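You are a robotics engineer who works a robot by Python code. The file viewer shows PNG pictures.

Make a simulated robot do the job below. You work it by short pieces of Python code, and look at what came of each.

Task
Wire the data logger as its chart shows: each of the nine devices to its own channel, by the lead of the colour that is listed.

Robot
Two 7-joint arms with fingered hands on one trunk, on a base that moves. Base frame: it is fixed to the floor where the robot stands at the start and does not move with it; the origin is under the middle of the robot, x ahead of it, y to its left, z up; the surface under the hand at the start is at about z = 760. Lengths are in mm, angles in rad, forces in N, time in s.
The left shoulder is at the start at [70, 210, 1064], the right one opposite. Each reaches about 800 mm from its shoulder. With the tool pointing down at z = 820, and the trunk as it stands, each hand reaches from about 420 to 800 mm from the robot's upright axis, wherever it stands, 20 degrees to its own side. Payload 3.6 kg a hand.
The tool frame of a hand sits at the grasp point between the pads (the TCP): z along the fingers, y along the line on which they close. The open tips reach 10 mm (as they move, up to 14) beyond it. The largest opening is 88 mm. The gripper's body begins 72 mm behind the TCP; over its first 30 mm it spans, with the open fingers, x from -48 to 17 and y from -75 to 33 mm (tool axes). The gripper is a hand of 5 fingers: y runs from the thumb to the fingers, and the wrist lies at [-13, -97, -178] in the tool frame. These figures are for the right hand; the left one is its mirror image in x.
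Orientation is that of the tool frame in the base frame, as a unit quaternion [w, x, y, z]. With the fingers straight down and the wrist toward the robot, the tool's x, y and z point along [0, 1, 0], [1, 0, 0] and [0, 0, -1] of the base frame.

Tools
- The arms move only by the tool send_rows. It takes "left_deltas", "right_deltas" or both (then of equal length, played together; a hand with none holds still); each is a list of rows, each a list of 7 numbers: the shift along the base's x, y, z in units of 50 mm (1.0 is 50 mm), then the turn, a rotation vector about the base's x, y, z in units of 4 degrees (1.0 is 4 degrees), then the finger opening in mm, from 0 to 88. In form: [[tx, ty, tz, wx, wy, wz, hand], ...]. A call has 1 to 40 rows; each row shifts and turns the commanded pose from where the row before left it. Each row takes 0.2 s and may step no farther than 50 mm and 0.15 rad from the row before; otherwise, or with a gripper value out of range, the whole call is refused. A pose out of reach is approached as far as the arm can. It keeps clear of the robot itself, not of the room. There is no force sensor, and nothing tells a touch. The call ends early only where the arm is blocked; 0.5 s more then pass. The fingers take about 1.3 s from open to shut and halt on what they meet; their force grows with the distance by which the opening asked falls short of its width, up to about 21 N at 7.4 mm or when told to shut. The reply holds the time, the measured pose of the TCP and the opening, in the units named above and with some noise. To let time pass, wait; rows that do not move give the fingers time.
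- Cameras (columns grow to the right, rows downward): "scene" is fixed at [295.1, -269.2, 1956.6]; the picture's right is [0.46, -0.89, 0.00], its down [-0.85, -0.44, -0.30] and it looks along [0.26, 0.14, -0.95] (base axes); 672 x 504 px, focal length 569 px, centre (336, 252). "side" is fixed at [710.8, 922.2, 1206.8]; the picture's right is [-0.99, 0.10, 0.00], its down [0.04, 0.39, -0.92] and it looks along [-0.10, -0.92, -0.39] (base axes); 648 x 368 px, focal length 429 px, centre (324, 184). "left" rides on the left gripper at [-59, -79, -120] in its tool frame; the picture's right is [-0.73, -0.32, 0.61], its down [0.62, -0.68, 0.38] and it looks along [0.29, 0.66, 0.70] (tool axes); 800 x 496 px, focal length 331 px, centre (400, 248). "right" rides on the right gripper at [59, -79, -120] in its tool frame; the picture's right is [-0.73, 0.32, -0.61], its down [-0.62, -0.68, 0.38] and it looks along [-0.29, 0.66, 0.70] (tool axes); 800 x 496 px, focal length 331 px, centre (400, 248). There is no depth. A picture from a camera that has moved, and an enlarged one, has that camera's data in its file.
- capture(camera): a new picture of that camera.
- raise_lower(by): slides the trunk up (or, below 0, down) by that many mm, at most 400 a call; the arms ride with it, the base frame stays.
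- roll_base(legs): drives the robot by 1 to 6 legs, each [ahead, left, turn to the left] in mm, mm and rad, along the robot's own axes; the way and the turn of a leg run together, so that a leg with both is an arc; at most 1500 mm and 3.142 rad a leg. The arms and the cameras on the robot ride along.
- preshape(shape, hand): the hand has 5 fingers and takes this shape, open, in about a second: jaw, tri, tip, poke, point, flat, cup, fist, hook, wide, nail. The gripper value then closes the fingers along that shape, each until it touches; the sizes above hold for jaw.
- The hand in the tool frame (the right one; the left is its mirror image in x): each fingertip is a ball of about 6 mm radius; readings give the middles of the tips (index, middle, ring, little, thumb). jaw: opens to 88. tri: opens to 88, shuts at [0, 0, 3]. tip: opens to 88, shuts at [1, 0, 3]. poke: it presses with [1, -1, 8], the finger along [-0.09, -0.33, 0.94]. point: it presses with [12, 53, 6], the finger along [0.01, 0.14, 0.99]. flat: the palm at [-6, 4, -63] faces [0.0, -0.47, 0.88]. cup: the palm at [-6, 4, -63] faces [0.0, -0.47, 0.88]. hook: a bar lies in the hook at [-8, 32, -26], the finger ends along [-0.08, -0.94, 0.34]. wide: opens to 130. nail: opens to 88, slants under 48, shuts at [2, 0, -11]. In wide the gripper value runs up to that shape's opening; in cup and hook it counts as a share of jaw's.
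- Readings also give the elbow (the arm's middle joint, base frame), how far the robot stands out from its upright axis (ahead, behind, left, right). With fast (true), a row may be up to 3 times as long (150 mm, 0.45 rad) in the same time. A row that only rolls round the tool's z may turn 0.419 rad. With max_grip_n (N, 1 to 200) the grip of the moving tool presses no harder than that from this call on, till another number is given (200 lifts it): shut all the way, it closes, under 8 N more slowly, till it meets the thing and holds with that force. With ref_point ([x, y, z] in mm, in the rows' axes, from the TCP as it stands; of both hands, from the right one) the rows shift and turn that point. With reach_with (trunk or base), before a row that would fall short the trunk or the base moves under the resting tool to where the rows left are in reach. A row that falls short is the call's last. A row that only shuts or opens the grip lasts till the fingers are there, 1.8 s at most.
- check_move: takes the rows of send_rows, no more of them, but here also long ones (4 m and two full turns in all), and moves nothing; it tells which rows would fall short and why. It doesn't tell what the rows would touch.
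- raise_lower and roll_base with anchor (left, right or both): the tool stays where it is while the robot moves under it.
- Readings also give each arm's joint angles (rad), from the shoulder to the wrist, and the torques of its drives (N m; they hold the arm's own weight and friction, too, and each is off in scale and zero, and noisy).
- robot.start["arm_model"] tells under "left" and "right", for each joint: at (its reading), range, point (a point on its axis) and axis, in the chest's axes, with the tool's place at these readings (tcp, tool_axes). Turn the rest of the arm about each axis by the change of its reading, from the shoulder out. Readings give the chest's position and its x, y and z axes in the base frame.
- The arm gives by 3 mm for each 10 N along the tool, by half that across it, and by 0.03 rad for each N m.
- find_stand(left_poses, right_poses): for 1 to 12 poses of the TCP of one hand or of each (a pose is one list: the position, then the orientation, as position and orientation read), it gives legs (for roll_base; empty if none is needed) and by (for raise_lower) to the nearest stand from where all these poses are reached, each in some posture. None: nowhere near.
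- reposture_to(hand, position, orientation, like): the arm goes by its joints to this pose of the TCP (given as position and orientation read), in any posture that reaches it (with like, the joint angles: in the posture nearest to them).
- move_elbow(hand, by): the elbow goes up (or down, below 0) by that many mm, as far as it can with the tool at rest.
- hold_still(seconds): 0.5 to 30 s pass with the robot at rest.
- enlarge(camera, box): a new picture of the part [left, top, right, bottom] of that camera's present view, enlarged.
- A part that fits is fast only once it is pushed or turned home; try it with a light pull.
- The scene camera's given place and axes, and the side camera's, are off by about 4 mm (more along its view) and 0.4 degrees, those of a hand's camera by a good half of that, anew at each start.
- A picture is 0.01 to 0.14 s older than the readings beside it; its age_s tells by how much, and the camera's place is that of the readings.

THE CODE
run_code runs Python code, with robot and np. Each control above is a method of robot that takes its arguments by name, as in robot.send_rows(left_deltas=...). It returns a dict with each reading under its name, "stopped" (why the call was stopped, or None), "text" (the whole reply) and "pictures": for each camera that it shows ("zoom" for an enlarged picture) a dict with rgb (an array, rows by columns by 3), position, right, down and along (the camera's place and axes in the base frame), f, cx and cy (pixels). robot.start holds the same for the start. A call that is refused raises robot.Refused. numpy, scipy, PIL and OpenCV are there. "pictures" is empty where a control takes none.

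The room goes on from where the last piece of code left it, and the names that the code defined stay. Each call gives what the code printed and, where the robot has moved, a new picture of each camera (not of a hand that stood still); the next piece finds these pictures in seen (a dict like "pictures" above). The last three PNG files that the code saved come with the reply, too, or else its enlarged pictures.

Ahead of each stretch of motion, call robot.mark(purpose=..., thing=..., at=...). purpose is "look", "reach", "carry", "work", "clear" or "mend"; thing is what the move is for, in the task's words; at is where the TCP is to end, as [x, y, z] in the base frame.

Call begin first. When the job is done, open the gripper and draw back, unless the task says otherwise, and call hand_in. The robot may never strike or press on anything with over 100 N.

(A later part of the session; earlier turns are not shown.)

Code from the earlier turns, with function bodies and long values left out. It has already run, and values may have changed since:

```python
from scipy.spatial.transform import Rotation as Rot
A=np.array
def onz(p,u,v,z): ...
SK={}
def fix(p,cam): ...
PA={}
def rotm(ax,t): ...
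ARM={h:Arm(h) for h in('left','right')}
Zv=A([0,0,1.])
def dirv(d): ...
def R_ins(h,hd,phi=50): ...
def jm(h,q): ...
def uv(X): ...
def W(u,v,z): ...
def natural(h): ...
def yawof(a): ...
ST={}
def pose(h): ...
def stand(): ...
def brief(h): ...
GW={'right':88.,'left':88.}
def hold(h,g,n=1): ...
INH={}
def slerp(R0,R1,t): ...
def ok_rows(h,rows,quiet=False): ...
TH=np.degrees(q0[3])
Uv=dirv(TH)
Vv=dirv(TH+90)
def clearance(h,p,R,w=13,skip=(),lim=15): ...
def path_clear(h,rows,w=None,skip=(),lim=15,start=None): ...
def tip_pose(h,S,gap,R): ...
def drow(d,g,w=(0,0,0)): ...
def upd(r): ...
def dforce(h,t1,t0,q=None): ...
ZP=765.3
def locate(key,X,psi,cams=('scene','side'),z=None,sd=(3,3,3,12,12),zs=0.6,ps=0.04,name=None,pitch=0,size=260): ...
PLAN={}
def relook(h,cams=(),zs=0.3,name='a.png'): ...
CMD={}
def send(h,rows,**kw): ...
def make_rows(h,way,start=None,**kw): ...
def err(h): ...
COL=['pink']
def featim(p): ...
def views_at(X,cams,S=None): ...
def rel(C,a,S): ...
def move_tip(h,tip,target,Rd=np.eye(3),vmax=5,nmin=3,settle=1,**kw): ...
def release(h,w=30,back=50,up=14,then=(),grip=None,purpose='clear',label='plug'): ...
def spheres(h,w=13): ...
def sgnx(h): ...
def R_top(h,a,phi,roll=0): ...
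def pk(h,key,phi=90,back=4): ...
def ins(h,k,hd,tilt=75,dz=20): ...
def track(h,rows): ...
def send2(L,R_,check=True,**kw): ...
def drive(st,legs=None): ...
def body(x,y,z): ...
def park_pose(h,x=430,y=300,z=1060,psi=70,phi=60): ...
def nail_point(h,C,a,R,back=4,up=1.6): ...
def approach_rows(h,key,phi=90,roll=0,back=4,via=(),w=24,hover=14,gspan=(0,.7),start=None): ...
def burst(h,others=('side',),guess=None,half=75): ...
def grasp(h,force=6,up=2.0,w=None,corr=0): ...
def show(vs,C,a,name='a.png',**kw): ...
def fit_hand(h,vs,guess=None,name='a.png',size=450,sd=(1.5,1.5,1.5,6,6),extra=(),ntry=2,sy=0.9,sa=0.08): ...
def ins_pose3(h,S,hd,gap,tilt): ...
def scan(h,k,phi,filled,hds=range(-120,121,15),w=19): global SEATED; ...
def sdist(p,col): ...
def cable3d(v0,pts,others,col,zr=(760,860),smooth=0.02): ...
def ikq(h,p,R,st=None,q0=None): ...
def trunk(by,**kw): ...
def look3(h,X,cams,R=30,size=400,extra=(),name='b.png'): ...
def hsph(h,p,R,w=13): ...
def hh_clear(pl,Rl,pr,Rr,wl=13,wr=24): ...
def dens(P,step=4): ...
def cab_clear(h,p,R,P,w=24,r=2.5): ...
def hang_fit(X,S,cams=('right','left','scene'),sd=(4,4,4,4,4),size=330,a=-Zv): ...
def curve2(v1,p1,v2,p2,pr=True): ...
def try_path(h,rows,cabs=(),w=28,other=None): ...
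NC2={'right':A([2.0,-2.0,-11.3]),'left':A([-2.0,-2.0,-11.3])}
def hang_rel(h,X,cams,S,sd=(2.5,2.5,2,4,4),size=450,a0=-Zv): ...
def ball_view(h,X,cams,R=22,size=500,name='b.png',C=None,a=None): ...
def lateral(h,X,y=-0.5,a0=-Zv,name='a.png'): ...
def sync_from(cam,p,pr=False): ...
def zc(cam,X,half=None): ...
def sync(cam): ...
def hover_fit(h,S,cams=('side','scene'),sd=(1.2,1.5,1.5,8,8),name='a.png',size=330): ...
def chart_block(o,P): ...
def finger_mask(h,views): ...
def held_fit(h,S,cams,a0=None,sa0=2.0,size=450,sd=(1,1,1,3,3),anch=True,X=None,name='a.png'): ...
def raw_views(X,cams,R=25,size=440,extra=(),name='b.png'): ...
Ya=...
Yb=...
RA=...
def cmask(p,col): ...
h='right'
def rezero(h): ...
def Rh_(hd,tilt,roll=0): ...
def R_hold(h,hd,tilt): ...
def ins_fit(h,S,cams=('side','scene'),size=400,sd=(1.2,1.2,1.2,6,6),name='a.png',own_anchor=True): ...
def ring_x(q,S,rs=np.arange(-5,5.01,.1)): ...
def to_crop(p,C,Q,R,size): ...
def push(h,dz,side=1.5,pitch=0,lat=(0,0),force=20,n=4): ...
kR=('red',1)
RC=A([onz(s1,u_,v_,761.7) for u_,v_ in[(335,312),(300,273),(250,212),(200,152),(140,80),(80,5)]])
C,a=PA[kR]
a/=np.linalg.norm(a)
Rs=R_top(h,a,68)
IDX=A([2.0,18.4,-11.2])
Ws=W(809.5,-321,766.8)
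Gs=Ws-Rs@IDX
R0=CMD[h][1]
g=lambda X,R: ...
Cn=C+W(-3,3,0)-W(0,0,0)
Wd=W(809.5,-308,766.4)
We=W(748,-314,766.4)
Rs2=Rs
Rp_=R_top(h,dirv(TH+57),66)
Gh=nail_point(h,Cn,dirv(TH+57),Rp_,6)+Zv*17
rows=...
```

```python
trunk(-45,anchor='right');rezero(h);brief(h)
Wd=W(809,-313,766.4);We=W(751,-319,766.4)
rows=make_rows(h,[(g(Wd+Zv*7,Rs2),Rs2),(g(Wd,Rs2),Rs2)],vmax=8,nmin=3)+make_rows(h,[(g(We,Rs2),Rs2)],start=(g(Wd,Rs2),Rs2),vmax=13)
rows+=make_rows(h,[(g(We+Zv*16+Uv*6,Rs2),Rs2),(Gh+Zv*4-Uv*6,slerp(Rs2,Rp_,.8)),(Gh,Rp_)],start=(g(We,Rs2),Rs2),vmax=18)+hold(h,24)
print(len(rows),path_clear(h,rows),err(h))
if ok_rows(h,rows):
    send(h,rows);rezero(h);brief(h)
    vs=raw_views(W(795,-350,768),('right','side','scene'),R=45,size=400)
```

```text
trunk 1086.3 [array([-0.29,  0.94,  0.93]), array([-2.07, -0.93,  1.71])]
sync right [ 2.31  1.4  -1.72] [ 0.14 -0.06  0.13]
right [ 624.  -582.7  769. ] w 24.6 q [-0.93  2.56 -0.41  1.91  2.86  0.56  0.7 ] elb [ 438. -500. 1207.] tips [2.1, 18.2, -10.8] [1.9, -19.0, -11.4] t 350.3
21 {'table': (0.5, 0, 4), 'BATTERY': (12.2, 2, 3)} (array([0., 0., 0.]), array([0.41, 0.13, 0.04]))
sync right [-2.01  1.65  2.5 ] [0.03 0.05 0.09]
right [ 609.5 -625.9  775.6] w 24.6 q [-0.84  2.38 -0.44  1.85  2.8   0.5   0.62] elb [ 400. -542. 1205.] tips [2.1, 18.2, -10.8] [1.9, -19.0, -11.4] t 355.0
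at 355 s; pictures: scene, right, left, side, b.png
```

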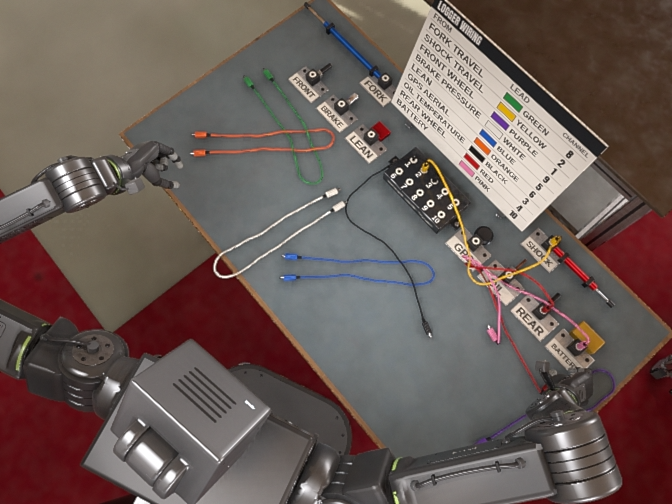

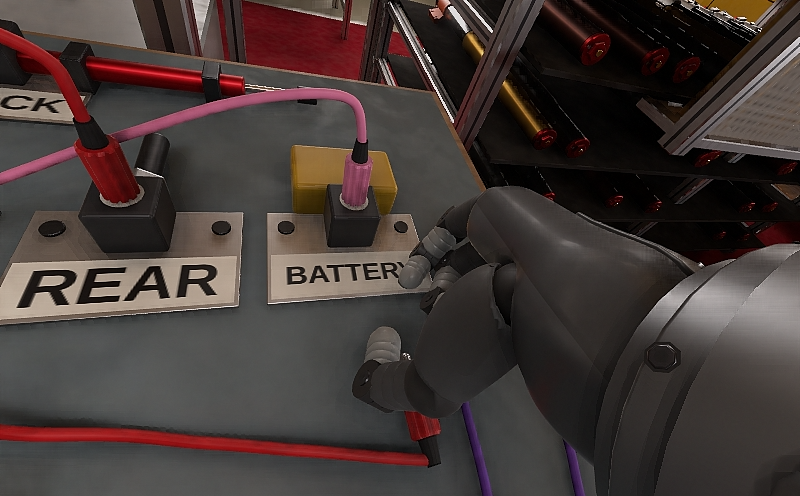

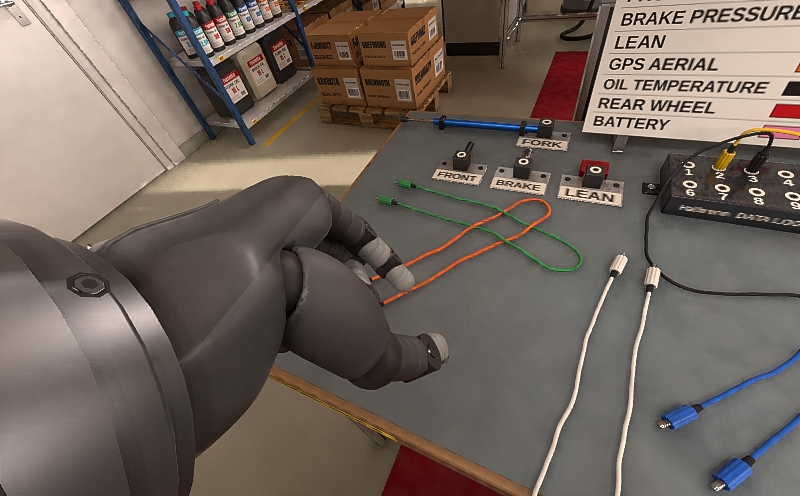

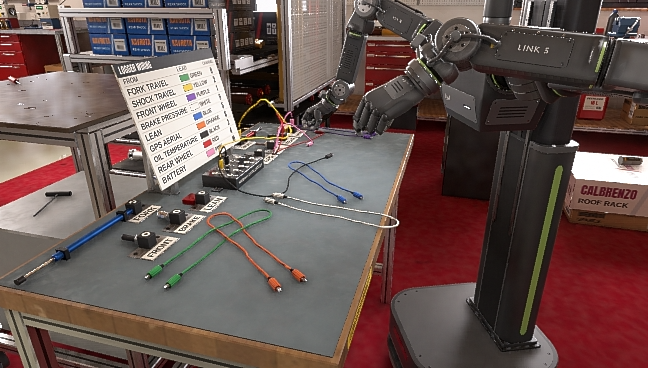

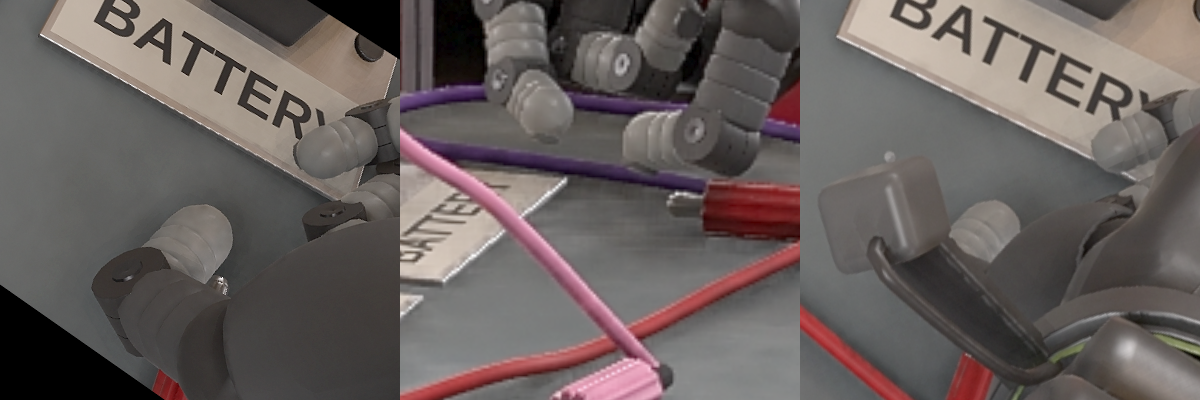

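```python
q=fix(seen['right'],'right');B=onz(q,434,463,ZP);T=onz(q,408,358,ZP);print(uv(B),uv(T),yawof(T-B)-TH)
im=locate(kR,B+(T-B)*23/45,yawof(T-B),cams=('side','right'),name='a.png',sd=(2,2,1,6,6),size=330)
def scan2(h,k,phi,hds,w=19,hgt=19):
    out=[]
    for hd in hds:
        R=R_ins(h,TH+hd,phi);p=SK[k]+Zv*hgt-R@NC2[h];c=clearance(h,p,R,w=w,lim=60)
        out.append('%d:%d/%d'%(hd,c['logger'][0] if 'logger' in c else 99,min([v[0] for kk,v in c.items() if kk!='logger'])))
    print(k,phi,' '.join(out))
for ph in(-45,-50,-55): scan2(h,'4',ph,range(15,76,10))
C,a=PA[kR];Rk=R_top(h,a,-47);Gk=nail_point(h,C,a,Rk,6);print('pick',clearance(h,Gk,Rk,24,lim=25))
q0=A(ST[h+'_joint angles'])
def sols_(h,p,R,st=None):
    out=[]
    for q_ in natural(h):
        q,e,P=ikq(h,p,R,st,q0=q_)
        if e<1: out.append(q);print(np.round(q,2),round(jm(h,q).min(),2),'elb z',round(P[3][2]+(stand() if st is None else st)[3]))
    return out
Pu=Gk+Zv*120;qs=sols_(h,Pu,Rk)
print('ch4');sols_(h,*ins(h,'4',35,-48)[1:]);
```

```text
[ 736.9 -363.6  765.3] [ 779.3 -363.4  765.3] 0.3074679035765513
('red', 1) uv [ 759.6 -362.8  765.1] psi(table) 2.2 pitch 0.1 score 1.6 169 0.03
4 -45 15:7/0 25:7/5 35:7/10 45:7/13 55:7/15 65:7/18 75:7/20
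4 -50 15:2/1 25:2/6 35:2/10 45:2/13 55:2/15 65:2/18 75:2/20
4 -55 15:-1/1 25:-1/6 35:-1/10 45:-1/13 55:-1/15 65:-1/18 75:-1/20
pick {'table': (0.7, 0)}
[-0.4   2.37 -0.83  1.82 -1.94 -0.87  2.77] 0.2 elb z 1260
[ 1.18  1.9  -1.5   1.82  2.51 -0.56 -2.15] 0.35 elb z 1109
[ 0.24  2.04 -0.94  1.82  0.36  0.5   0.2 ] 0.52 elb z 1199
[-0.47  2.41 -0.83  1.82 -1.87 -0.94  2.74] 0.15 elb z 1263
[ 0.86  1.92 -1.29  1.82 -0.38  0.51  0.8 ] 0.65 elb z 1137
[-0.03  2.15 -0.85  1.82  0.74  0.6  -0.09] 0.41 elb z 1229
ch4
[ 0.66 -0.23 -0.07  1.18 -0.84 -1.11  1.9 ] 0.17 elb z 863
[ 0.66 -0.19 -0.13  1.18 -0.79 -1.15  1.93] 0.21 elb z 862
[ 0.67 -0.13 -0.22  1.18 -0.73 -1.19  1.97] 0.23 elb z 861
[ 0.67 -0.17 -0.16  1.18 -0.77 -1.16  1.94] 0.23 elb z 861
[ 0.7  -0.04 -0.37  1.18 -0.61 -1.25  2.06] 0.16 elb z 864
[ 0.66 -0.23 -0.07  1.18  2.3   1.11 -1.25] 0.17 elb z 863
at 355 s; pictures: a.png
```

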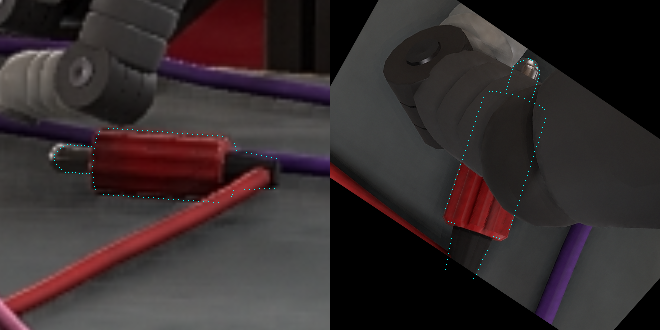

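```python
q=fix(seen['right'],'right');print('purple',[uv(onz(q,u_,v_,761.7)).tolist() for u_,v_ in[(467,408),(477,450),(486,490)]])
def fk_base(h,q,st=None):
    st=stand() if st is None else st;p,R,J,P=ARM[h].fk(q);Rb=rotm(Zv,np.radians(st[2]));o=A([st[0],st[1],st[3]]);return o+Rb@p,Rb@R,o+P@Rb.T
def joint_path(h,qa,qb):
    for t in np.linspace(0,1,9):
        p,R,P=fk_base(h,qa+(qb-qa)*t);print(round(t,2),uv(p),'z',uv(R[:,2]*100),'low',round((hsph(h,p,R)[:,2]-hsph(h,p,R)[:,3]).min()),'elb',uv(P[3]))
P0=CMD[h][0]+Zv*130-Uv*30
qa,e,_=ikq(h,P0,CMD[h][1],q0=q0);print(np.round(qa,2),e)
Pu=Gk+Zv*110-Uv*20
qb,e,_=ikq(h,Pu,Rk,q0=A([1.1,1.5,-1.2,1.82,2.2,-.7,-2.1]));print(np.round(qb,2),e)
joint_path(h,qa,qb)
```

```text
purple [[753.9, -387.1, 761.7], [737.3, -385.5, 761.7], [723.4, -384.1, 761.7]]
[-0.29  2.54 -0.7   2.08  2.83  0.27  0.51] 3.502352131754672
[ 1.4   1.95 -1.7   1.89  2.39 -0.57 -2.08] 0.08101484767869713
0.0 [ 767.8 -355.7  903.7] z [ 22.   35.4 -90.9] low 908 elb [ 480.9 -364.9 1305.5]
0.12 [ 753.3 -393.1  920.9] z [ 17.7  25.9 -94.9] low 925 elb [ 440.3 -403.8 1303.3]
0.25 [ 735.4 -421.6  924.4] z [ 14.5  16.7 -97.5] low 928 elb [ 403.5 -439.3 1288.5]
0.38 [ 719.3 -439.2  917.2] z [ 13.6   8.  -98.7] low 920 elb [ 373.3 -470.  1263.1]
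0.5 [ 708.8 -444.8  903.2] z [ 16.5   0.2 -98.6] low 906 elb [ 351.9 -494.9 1230.1]
0.62 [ 706.2 -438.6  887.2] z [ 24.1  -5.7 -96.9] low 889 elb [ 340.3 -513.5 1193. ]
0.75 [ 712.1 -421.6  873.9] z [ 36.6  -8.4 -92.7] low 875 elb [ 338.8 -525.7 1155.3]
0.88 [ 725.1 -395.5  867. ] z [ 52.3  -6.  -85. ] low 868 elb [ 346.6 -531.8 1120.4]
1.0 [ 742.6 -362.6  869.4] z [ 68.3   2.6 -73. ] low 870 elb [ 362.3 -532.6 1091.3]
at 355 s; pictures: none, as the robot has not moved
```

```python
def reposture(h,p,R,like):
    q=Rot.from_matrix(R).as_quat()
    r=upd(robot.reposture_to(hand=h,position=[float(x) for x in p],orientation=[float(q[3]),float(q[0]),float(q[1]),float(q[2])],like=[float(x) for x in like]))
    CMD[h]=(A(p,float),R);print(r.get('stopped'),err(h));brief(h)
robot.mark(purpose='reach',thing='red plug',at=Gk.tolist())
rows=make_rows(h,[(CMD[h][0]+Zv*75-Uv*20,CMD[h][1])],grip=21)
if ok_rows(h,rows):
    send(h,rows);GW[h]=21
    Pu=Gk+Zv*85-Uv*15
    reposture(h,Pu,Rk,qb)
    PLAN[h]=dict(key=kR,phi=-47,roll=0,back=6,w=21,G=Gk,R=Rk);COL[0]='red'
    rows=make_rows(h,[(Gk+Zv*40,Rk),(Gk+Zv*14,Rk)])+hold(h,21)
    if ok_rows(h,rows): send(h,rows)
    C,a=relook(h,cams=('side',));print(err(h));brief(h)
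```

```text
None (array([-0.07,  0.42,  0.58]), array([-0.  ,  0.13, -0.15]))
right [ 559.6 -613.7  845. ] w 20.3 q [ 1.42  1.92 -1.79  1.86  2.44 -0.52 -2.18] elb [ 147. -632. 1086.] tips [1.4, 16.3, -10.2] [1.6, -17.0, -11.3] t 359.6
relook shift [ 1.4 -0.   0.3] dpsi 1.0 score 1.76 159
(array([-1.82, -0.19, -0.45]), array([-0.17,  0.1 , -0.06]))
right [ 571.8 -619.9  773. ] w 20.3 q [ 1.6   1.78 -2.14  1.7   2.74 -0.44 -2.54] elb [ 182. -637. 1061.] tips [1.4, 16.3, -10.2] [1.6, -17.0, -11.3] t 360.9
at 361 s; pictures: scene, right, side, a.png
```

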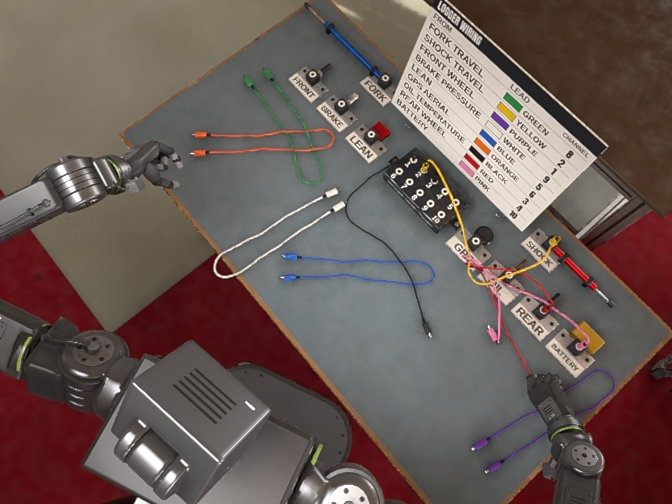

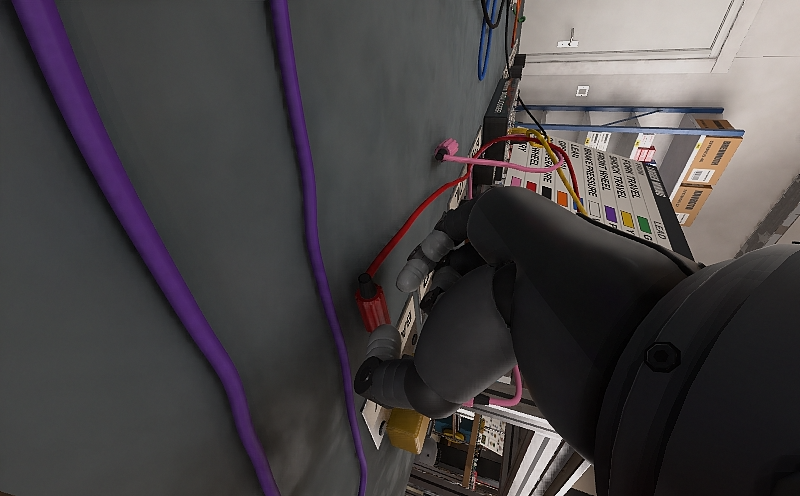

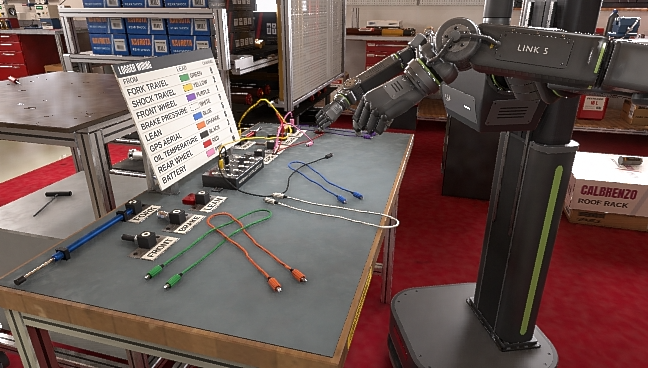

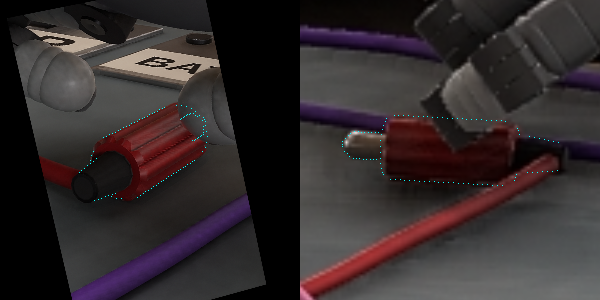

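```python
def pick(h,force=8,up=1.8,corr=0,lift=(5,8,10),cams=('side',),label=None,to=None,hold_n=14,z=765.5):
    rezero(h);P=PLAN[h];C,a=P['fit'];C=A([C[0],C[1],z]);a=a*[1,1,0];a/=np.linalg.norm(a);P['fit']=(C,a)
    R=R_top(h,a,P['phi'],P['roll']);G=nail_point(h,C,a,R,P['back'],up)+corr
    if not ok_rows(h,make_rows(h,[(G,R)],vmax=7,nmin=3)): return
    grasp(h,force=force,up=up,corr=corr);GW[h]=0;brief(h)
    if ST[h+'_gripper_width']<3: print('NOT HELD');return
    if label: robot.mark(purpose='carry',thing=label,at=(SK[to]+Zv*20).tolist())
    send(h,[drow(Zv*d_,0) for d_ in lift]+hold(h,0),max_grip_n=hold_n)
    return held_fit(h,None,cams,size=330)
pick(h,corr=Vv*1.5,label='red plug to channel 4',to='4');
```

```text
sync right [0. 0. 0.] [0. 0. 0.]
closed err [0.12 1.47 0.95] z [766.6 767.9] dF [1.6 0.8 0.8]
right [ 575.6 -617.3  761. ] w 7.4 q [ 1.64  1.75 -2.22  1.66  2.82 -0.44 -2.63] elb [ 195. -637. 1062.] tips [2.2, 8.1, -9.7] [1.7, -13.7, -11.0] t 363.5
c [-1.61 -3.53 -4.81] phi -51.6 ay -3.1 along 6.76 out 1.91 score 1.37
at 365 s; pictures: scene, right, side, a.png
```

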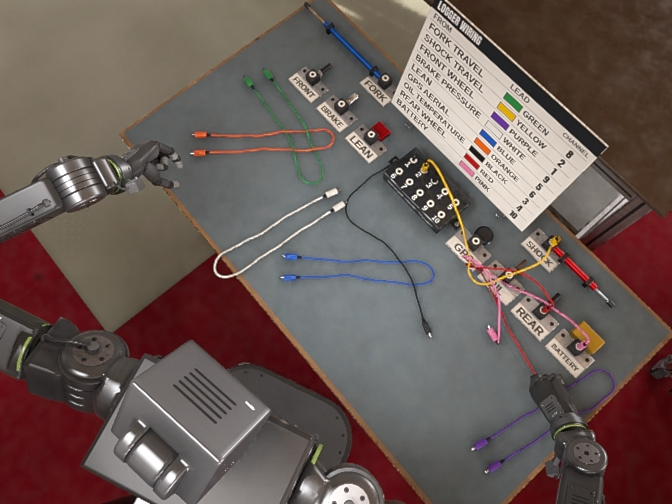

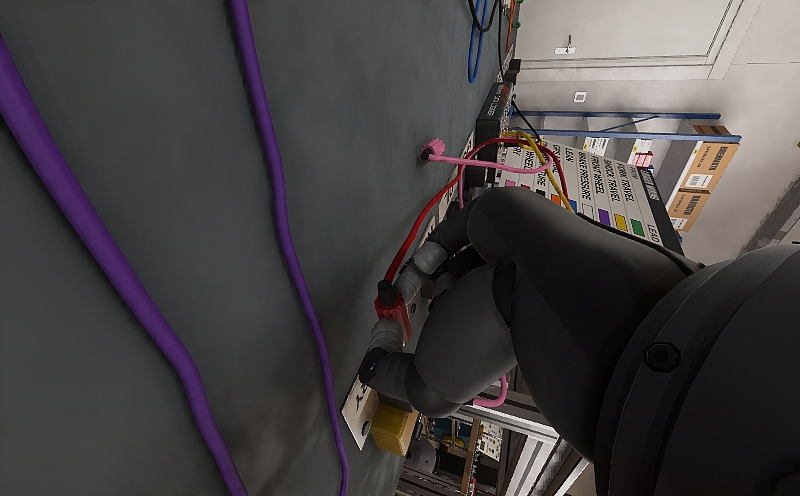

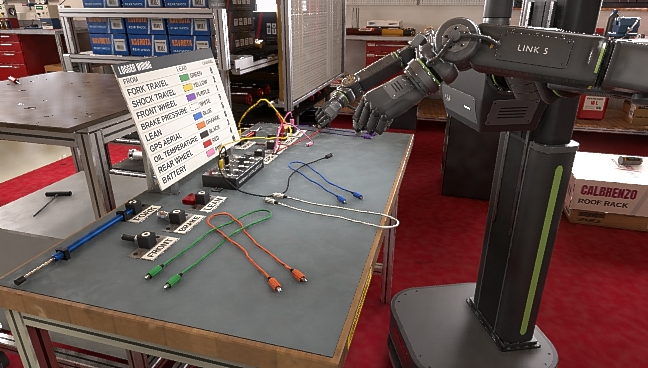

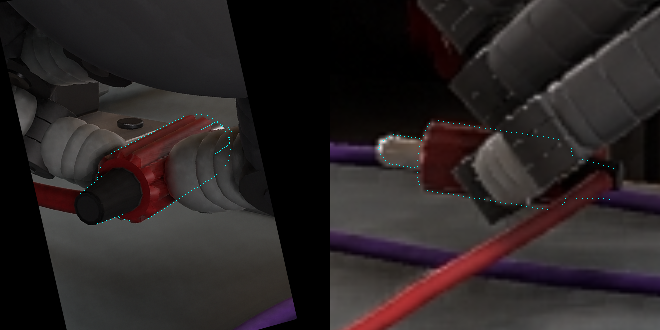

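```python
def R_pin(h,pd,pitch,phi):
    """plug pin heading pd (table), pitched down by pitch; hand on top as at the pick"""
    a0=dirv(TH+pd);return rotm(np.cross(Zv,a0),np.radians(pitch))@R_top(h,a0,phi)
S=SK['4']
way=[(W(725,-340,845),R_pin(h,-35,10,-52)),(W(675,-250,890),R_pin(h,-85,32,-52)),(W(680,-110,900),R_pin(h,-120,62,-52)),(W(765,20,870),R_pin(h,-133,86,-52))]
print(np.round(np.degrees(Rot.from_matrix(R_pin(h,-133,90,-52)@R_ins(h,TH+47,-52).T).magnitude()),1))
rows=make_rows(h,way,vmax=34);print(len(rows),path_clear(h,rows));try_path(h,rows,[Ya,Yb,RA],w=13)
if ok_rows(h,rows): send(h,rows+hold(h,0),max_grip_n=16)
brief(h)
C,a=held_fit(h,None,('side','left'),size=330,sd=(1.5,1.5,1.5,8,8))
```

```text
0.0
27 {}
cables [(65.0, 1), (76.7, 9), (70.4, 9)] hands 361.1 {}
right hand would fall short: row 25, 26, 27 (row 25: joint 1, 6, 7 at its end (1 is at the shoulder); short by 20.0 mm and 0.052 rad; the last pose is in reach with the trunk moved by 50.0 mm; with reach_with the robot looks for a place from which the rows are in reach)
right fingertips at the last pose, as now bent (base frame): [[718.0, -274.0, 879.0], [682.0, -281.0, 898.0], [668.0, -285.0, 892.0], [659.0, -288.0, 887.0], [708.0, -255.0, 879.0]]
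right [ 574.9 -616.8  782.1] w 5.7 q [ 1.58  1.78 -2.09  1.7   2.68 -0.46 -2.48] elb [ 186. -636. 1063.] tips [3.3, 7.2, -10.0] [1.7, -13.7, -11.0] t 364.9
c [-1.59 -3.49 -4.79] phi -51.5 ay -2.9 along 6.76 out 1.92 score 1.39
at 365 s; pictures: scene, side, a.png
```

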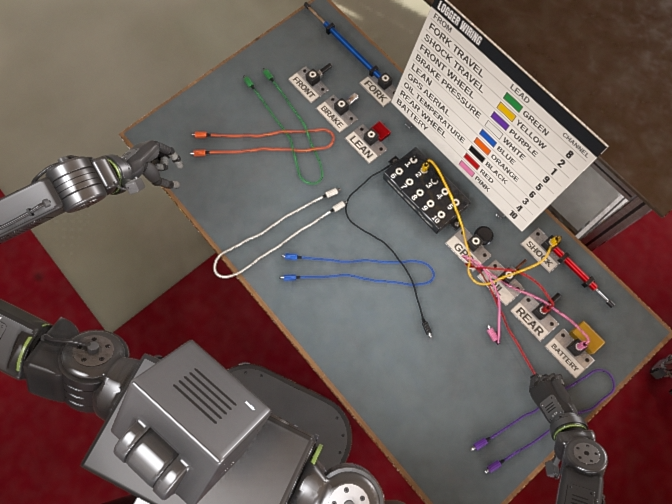

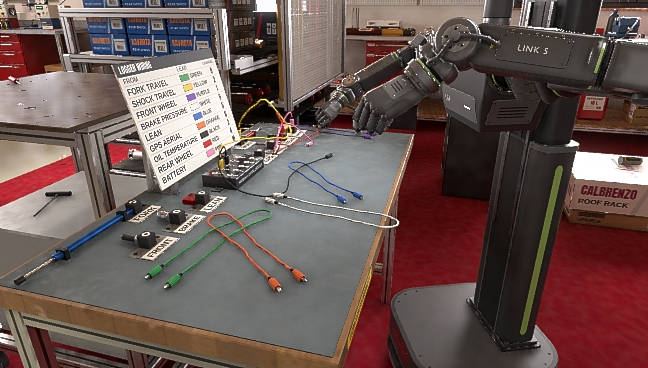

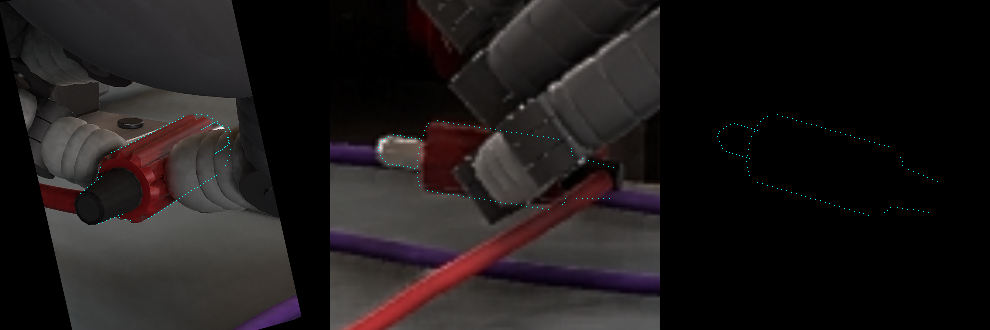

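```python
for z in(1100,1150,1200):
  for hd in(45,60):
    s_=stand();s_[3]=z;o=[]
    for p,R in [ins(h,'4',hd,-48)[1:],(W(785,15,865),R_ins(h,TH+hd,-48))]:
        q,e,P=ikq(h,p,R,s_,q0=A([.67,-.1,-.22,1.18,-.7,-1.1,1.9]));o.append((round(e,1),round(jm(h,q).min(),2)))
    print(z,hd,o)
trunk(62);rezero(h)
way=[(W(720,-330,870),R_pin(h,-38,12,-52)),(W(675,-245,895),R_pin(h,-85,34,-52)),(W(690,-110,900),R_pin(h,-112,62,-52)),(W(785,15,868),R_pin(h,-122,86,-52))]
rows=make_rows(h,way,vmax=34);print(len(rows),path_clear(h,rows));try_path(h,rows,[Ya,Yb,RA],w=13)
if ok_rows(h,rows): send(h,rows+hold(h,0),max_grip_n=16)
brief(h)
C,a=held_fit(h,None,('side','scene'),size=330,sd=(1.5,1.5,1.5,8,8))
```

```text
1100 45 [(np.float64(0.0), np.float64(0.34)), (np.float64(0.0), np.float64(0.08))]
1100 60 [(np.float64(0.0), np.float64(0.46)), (np.float64(0.0), np.float64(0.11))]
1150 45 [(np.float64(0.0), np.float64(0.35)), (np.float64(0.0), np.float64(0.19))]
1150 60 [(np.float64(0.0), np.float64(0.47)), (np.float64(0.0), np.float64(0.26))]
1200 45 [(np.float64(0.0), np.float64(0.34)), (np.float64(0.0), np.float64(0.3))]
1200 60 [(np.float64(0.0), np.float64(0.45)), (np.float64(0.0), np.float64(0.41))]
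trunk 1144.9 [array([ 0.71,  0.34, -0.07]), array([3.42, 1.27, 0.75])]
sync right [-1.83 -1.46 -0.48] [-0.2   0.12 -0.06]
26 {}
cables [(45.6, 1), (60.2, 13), (50.5, 13)] hands 413.3 {}
right [ 735.6 -276.8  869. ] w 4.7 q [ 1.12  0.85 -1.57  1.94  0.13 -1.26  2.68] elb [ 426. -533. 1043.] tips [3.6, 5.7, -10.6] [0.4, -12.5, -10.3] t 373.5
c [-1.61 -3.83 -4.64] phi -71.2 ay 4.1 along 5.25 out 4.32 score 1.72
at 374 s; pictures: scene, right, left, side, a.png
```

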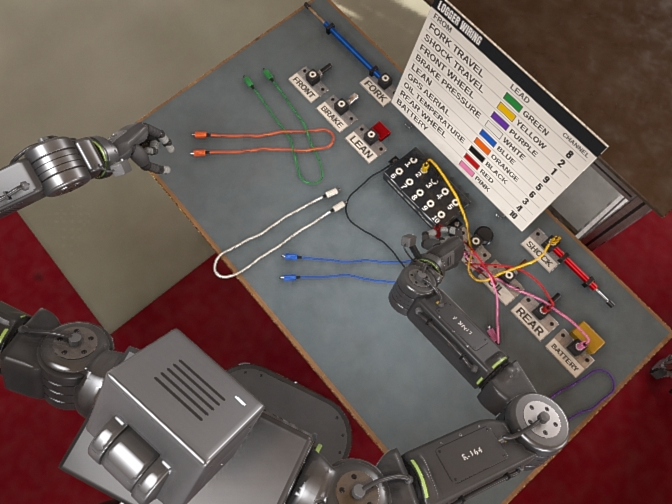

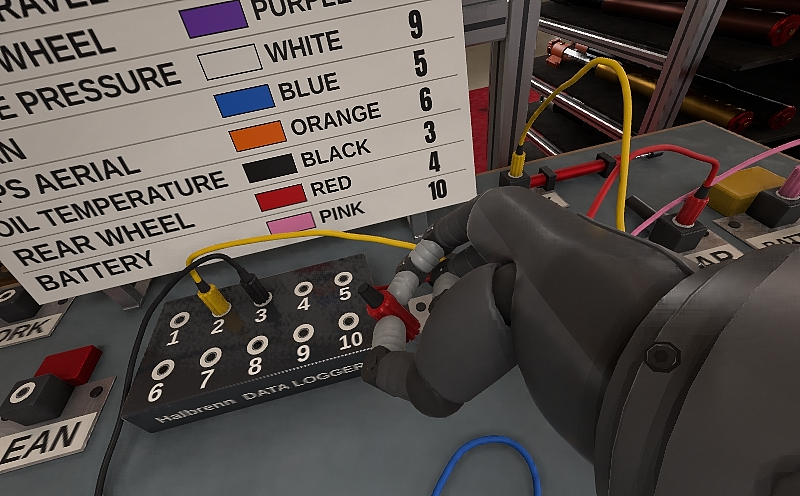

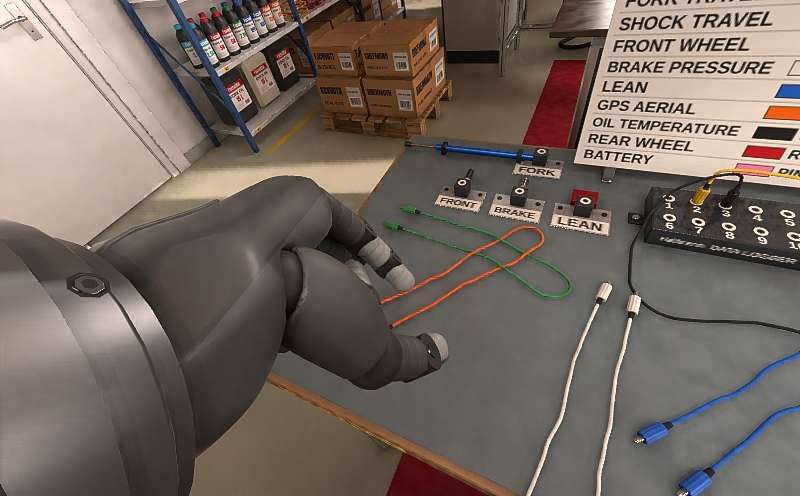

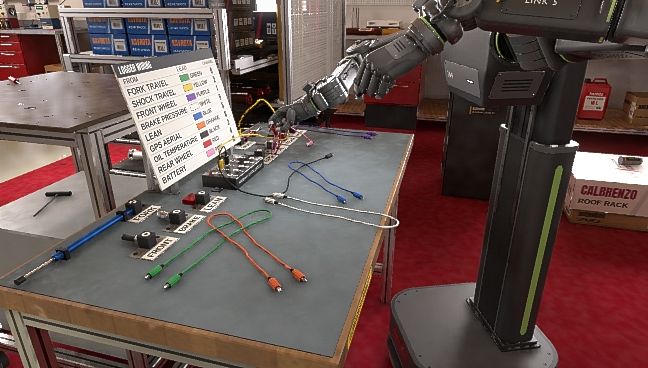

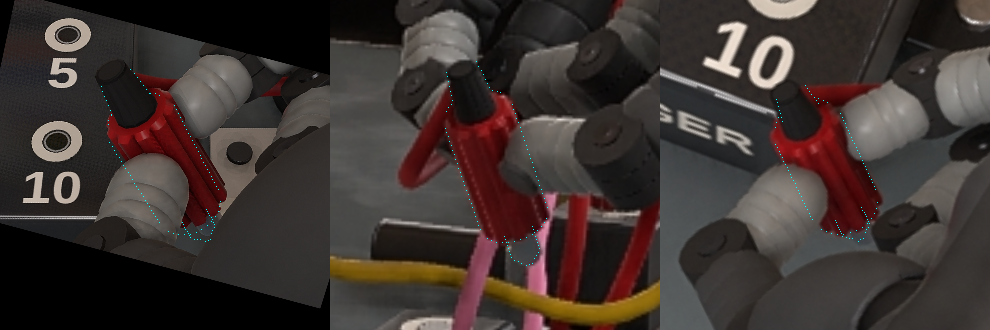

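```python
rezero(h)
Ri=R_hold(h,52,50);print('plug axis',uv(Ri@INH[h][1]*57))
Ph=tip_pose(h,S,5,Ri)
way=[(tip_pose(h,S-dirv(TH+35)*60,24,Ri),slerp(CMD[h][1],Ri,.7)),(tip_pose(h,S-dirv(TH+40)*25,10,Ri),Ri),(Ph,Ri)]
rows=make_rows(h,way,vmax=17)+hold(h,0,2)
print(len(rows),path_clear(h,rows),clearance(h,Ph-Zv*5,Ri,13));try_path(h,rows,[Ya,Yb,RA],w=13)
if ok_rows(h,rows): send(h,rows)
d,a=ins_fit(h,S,cams=('side','left','scene'),size=330,sd=(1.5,1.5,1.5,8,8),own_anchor=False);print(err(h))
```

```text
sync right [0. 0. 0.] [0. 0. 0.]
plug axis [-11.5 -17.  -53.2]
13 {'plug3': (13.6, 17, 10)} {'logger': (10.3, 13), 'plug3': (12.4, 17)}
cables [(-9.5, 16), (63.9, 16), (49.3, 16)] hands 409.2 {'plug3': (13.6, 17, 10)}
own ring [1.7 1.4 0.9] 0.13;  ring side [-0.7 -0.4  0.1] 0.18;  ring left [ 0.4 -0.6  0.9] 0.59;  ring scene [-0.6 -1.6 -0.6] 0.13;
c [-2.66 -2.17 -3.43] phi -81.4 ay 6.5 along 5.81 out 5.33 score 2.14
tip-socket [-1.82 -4.39  5.58] tilt [-15.2 -25.9]
(array([-1.79,  0.47,  0.44]), array([0.14, 0.27, 0.28]))
at 377 s; pictures: scene, right, side, a.png
```

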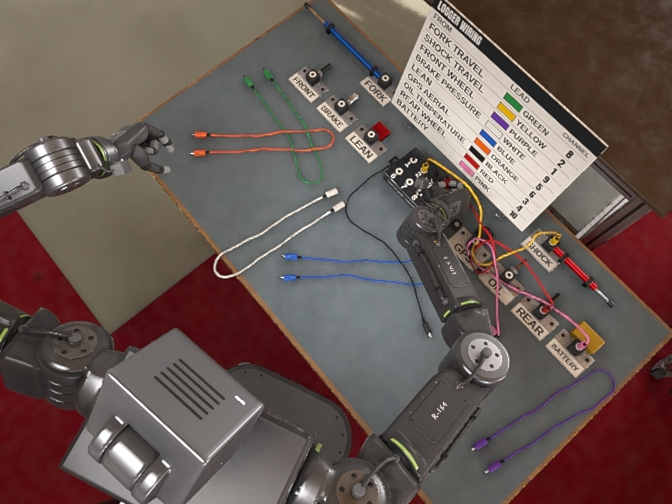

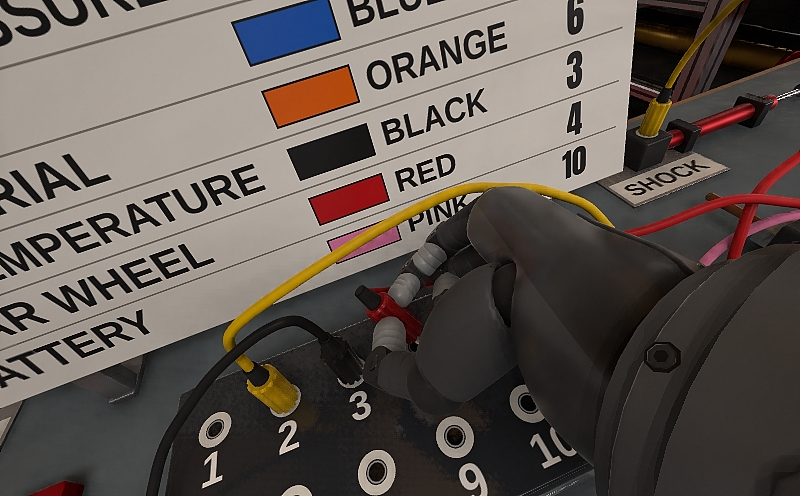

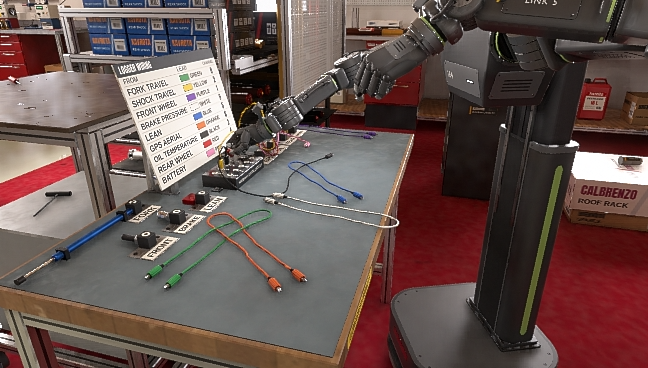

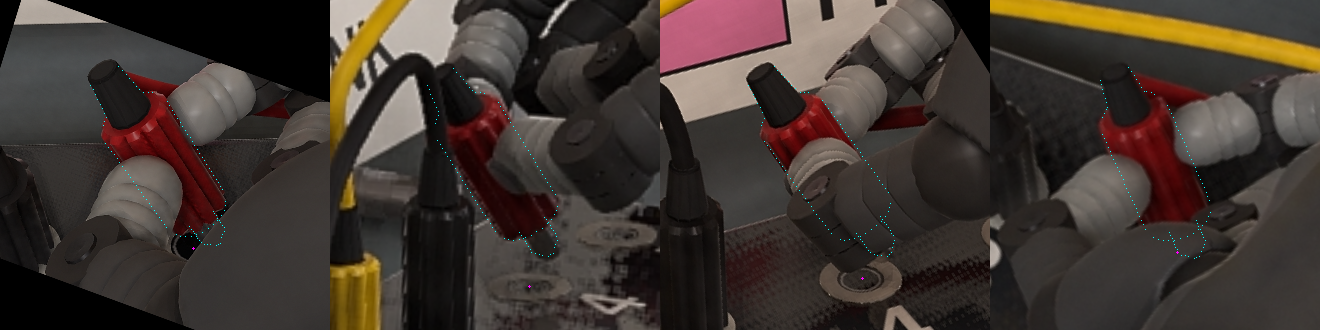

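```python
t0=ST[h+'_joint torques']
dd=-d*[1,1,0]
send(h,[drow(dd*.5-Zv*1.0,0),drow(dd*.5-Zv*1.6,0),drow(-Zv*1.6,0),drow(-Zv*1.5,0),drow(-Zv*1.2,0)]+hold(h,0,2))
print('dF',dforce(h,ST[h+'_joint torques'],t0))
d,a=ins_fit(h,S,cams=('side','left','scene'),size=330,sd=(1.5,1.5,1.5,6,6),own_anchor=False);print(err(h),ST[h+'_fingertips'][0],ST[h+'_fingertips'][4])
```

```text
dF [-1.9 -1.2  1.8]
own ring [-1.1 -1.1 -0.5] 0.09;  ring side [-0.6 -0.4  0.2] 0.14;  ring left [ 0.4 -0.5  0.8] 0.3;  ring scene [-0.5  0.2 -0.2] 0.14;
c [-2.52 -3.08 -5.59] phi -83.5 ay 3.6 along 4.85 out 3.73 score 1.59
tip-socket [-2.21  1.19  0.19] tilt [-18.5 -25.7]
(array([-0.5 ,  1.91,  0.02]), array([0.04, 0.12, 0.25])) [3.0, 6.9, -8.7] [0.8, -12.7, -11.0]
at 378 s; pictures: scene, right, side, a.png
```

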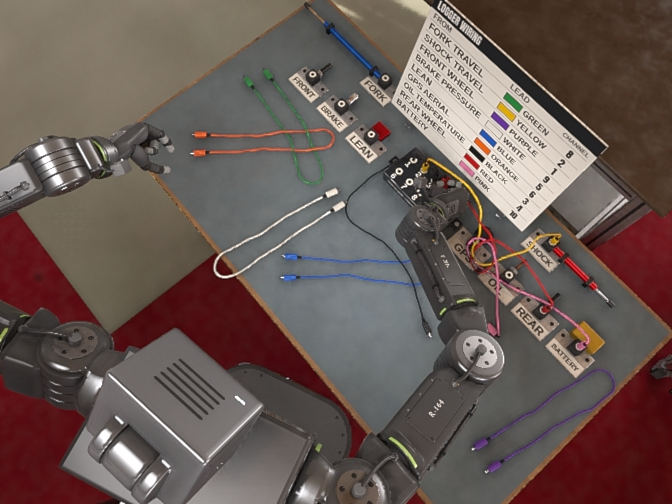

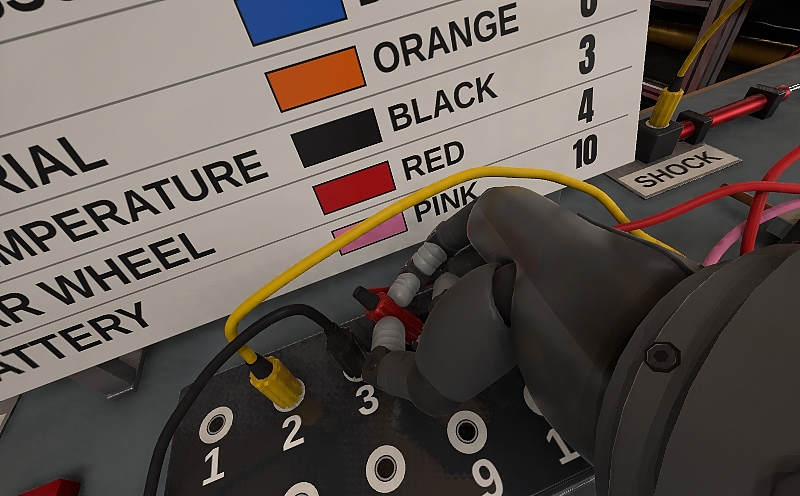

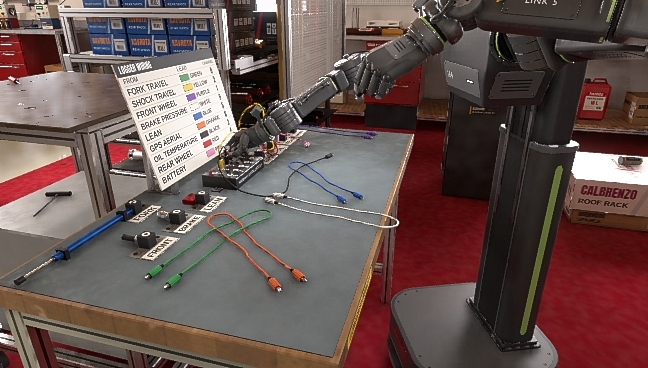

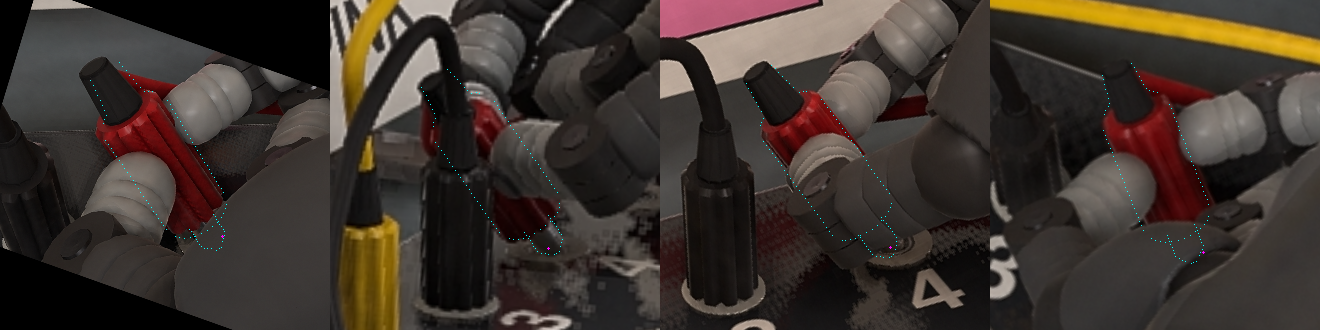

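```python
def arc_rows(a,L=26.0,to=5,n=5,press=1.2,lat=0):
    hz=a*[1,1,0];s_=np.linalg.norm(hz);hz/=s_;t0_=np.arcsin(s_);ts=np.linspace(t0_,np.radians(to),n+1)
    P=[hz*L*(np.sin(t0_)-np.sin(t))+Zv*L*(np.cos(t)-np.cos(t0_))-Zv*press*min(1,2*i/n)+lat*i/n for i,t in enumerate(ts)]
    return [drow(P[i+1]-P[i],0) for i in range(n)]
robot.mark(purpose='work',thing='red plug, righted in channel 4',at=(pose(h)[0]-dirv(TH+52)*12).tolist())
yv=CMD[h][1][:,1]
rows=arc_rows(a,to=6,lat=yv*1.0);send(h,rows+hold(h,0,2))
print('dF',dforce(h,ST[h+'_joint torques'],t0))
c,at=INH[h];Ry=rotm([0,1,0],np.radians(24));piv=A([2,-3,-6.]);INH[h]=(piv+Ry@(c-piv),Ry@at)
d,a=ins_fit(h,S,cams=('side','left','scene'),size=330,sd=(2,2,2,10,10),own_anchor=False);print(err(h),ST[h+'_fingertips'][0],ST[h+'_fingertips'][4])
```

```text
dF [ 2.6  2.3 -1.6]
own ring [2.5 2.9 1.4] 0.2;  ring side [0.8 0.4 0.1] 0.19;  ring left [ 0.5 -0.3  0.9] 0.5;  ring scene [ 1.4 -0.3  0.6] 0.11;
c [-1.82 -2.69 -4.36] phi -83.9 ay 6.1 along 4.28 out 5.03 score 2.24
tip-socket [ -6.83 -10.02   2.45] tilt [-16.7 -27.4]
(array([-1.42,  0.83, -0.5 ]), array([0.12, 0.21, 0.33])) [3.0, 6.9, -8.7] [0.8, -12.7, -11.0]
at 380 s; pictures: scene, right, side, a.png
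```

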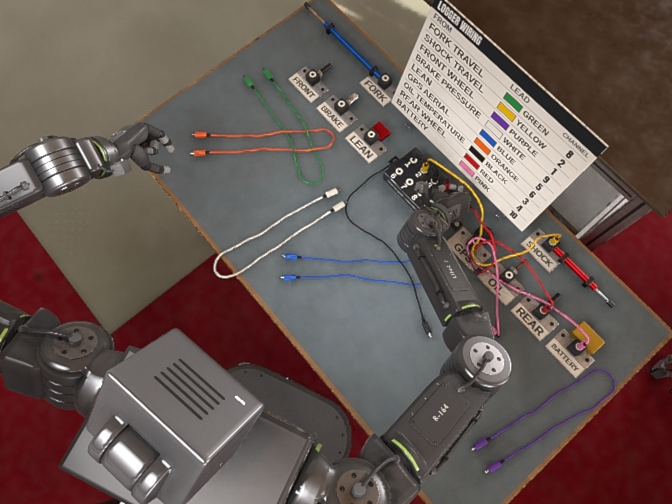

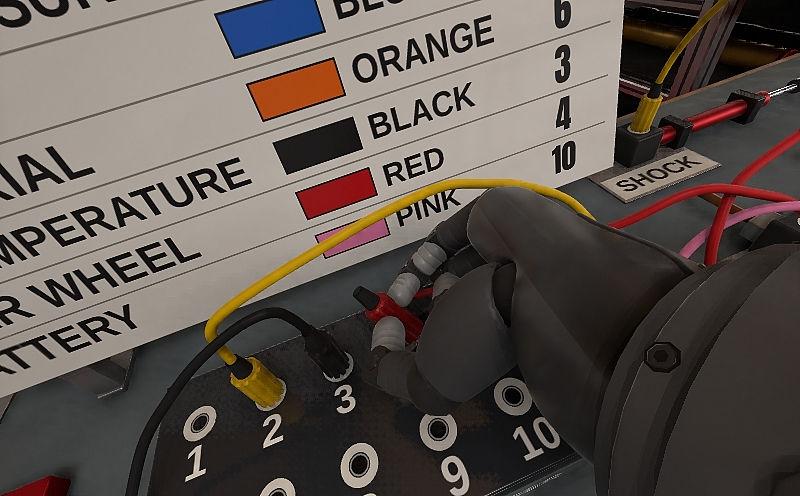

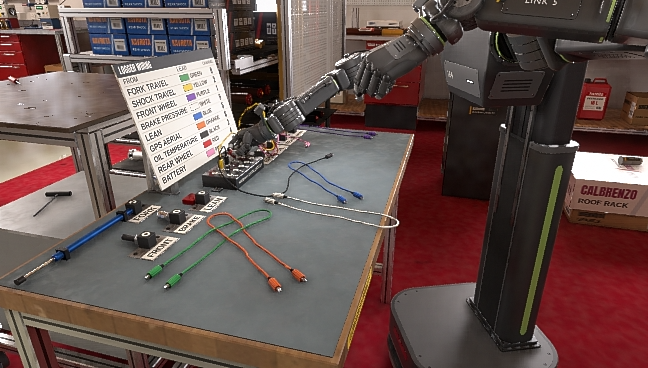

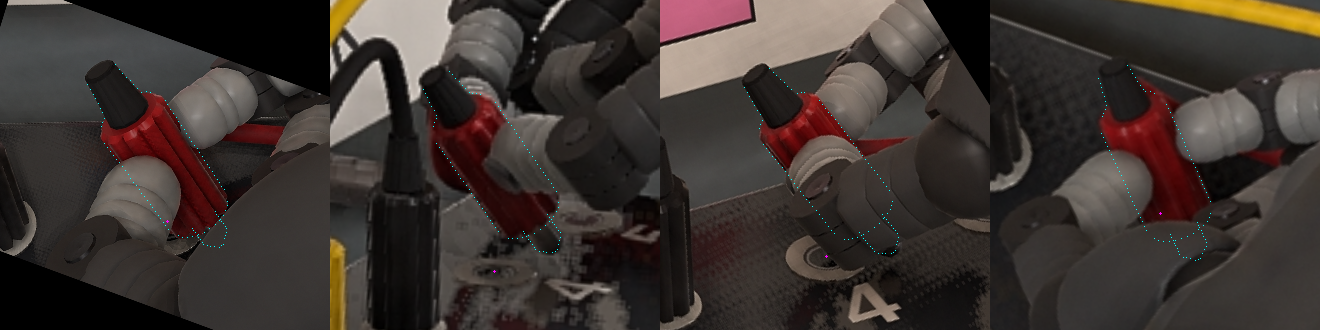

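```python
dd=-d*[1,1,0]+dirv(TH+55)*0.5
send(h,[drow(dd*.4,0),drow(dd*.4,0),drow(dd*.2-Zv*0.3,0)]+hold(h,0,2))
d,a=ins_fit(h,S,cams=('side','left','scene'),size=330,sd=(1,1,1,4,4),own_anchor=False,name=None)
t0=ST[h+'_joint torques']
dd=-d*[1,1,0]*0.8;dz=d[2]+2.2
send(h,[drow(dd-Zv*dz*.2,0),drow(-Zv*dz*.4,0),drow(-Zv*dz*.4,0)]+hold(h,0,2))
print('dF',dforce(h,ST[h+'_joint torques'],t0))
d,a=ins_fit(h,S,cams=('side','left','scene'),size=330,sd=(1,1,1,4,4),own_anchor=False);print(err(h))
vs=raw_views(S+Zv*6,('side','left'),R=16,size=440,extra=[S])
```

```text
own ring [-0.3  0.2 -0.2] 0.12;  ring side [1.7 0.2 1.8] 0.17;  ring left [ 0.3 -0.7  0.8] 0.57;  ring scene [0.3 0.9 0.3] 0.12;
c [-2.25 -2.92 -4.55] phi -84.6 ay 6.3 along 4.6 out 4.85 score 2.0
tip-socket [ 1.36 -0.03  1.5 ] tilt [-16.9 -27.9]
dF [5.9 3.9 0.4]
own ring [ 0.2 -0.7  0.2] 0.17;  ring side [ 0.5  0.3 -0.1] 0.11;  ring left [ 0.4 -0.5  0.8] 0.37;  ring scene [-0.6  0.7 -0.1] 0.14;
c [-1.73 -2.63 -4.14] phi -83.3 ay 6.4 along 4.27 out 5.21 score 1.99
tip-socket [ 1.53  0.65 -0.55] tilt [-16.  -27.3]
(array([0.36, 0.15, 0.7 ]), array([-0.02,  0.14,  0.33]))
at 382 s; pictures: scene, right, side, a.png, b.png
```

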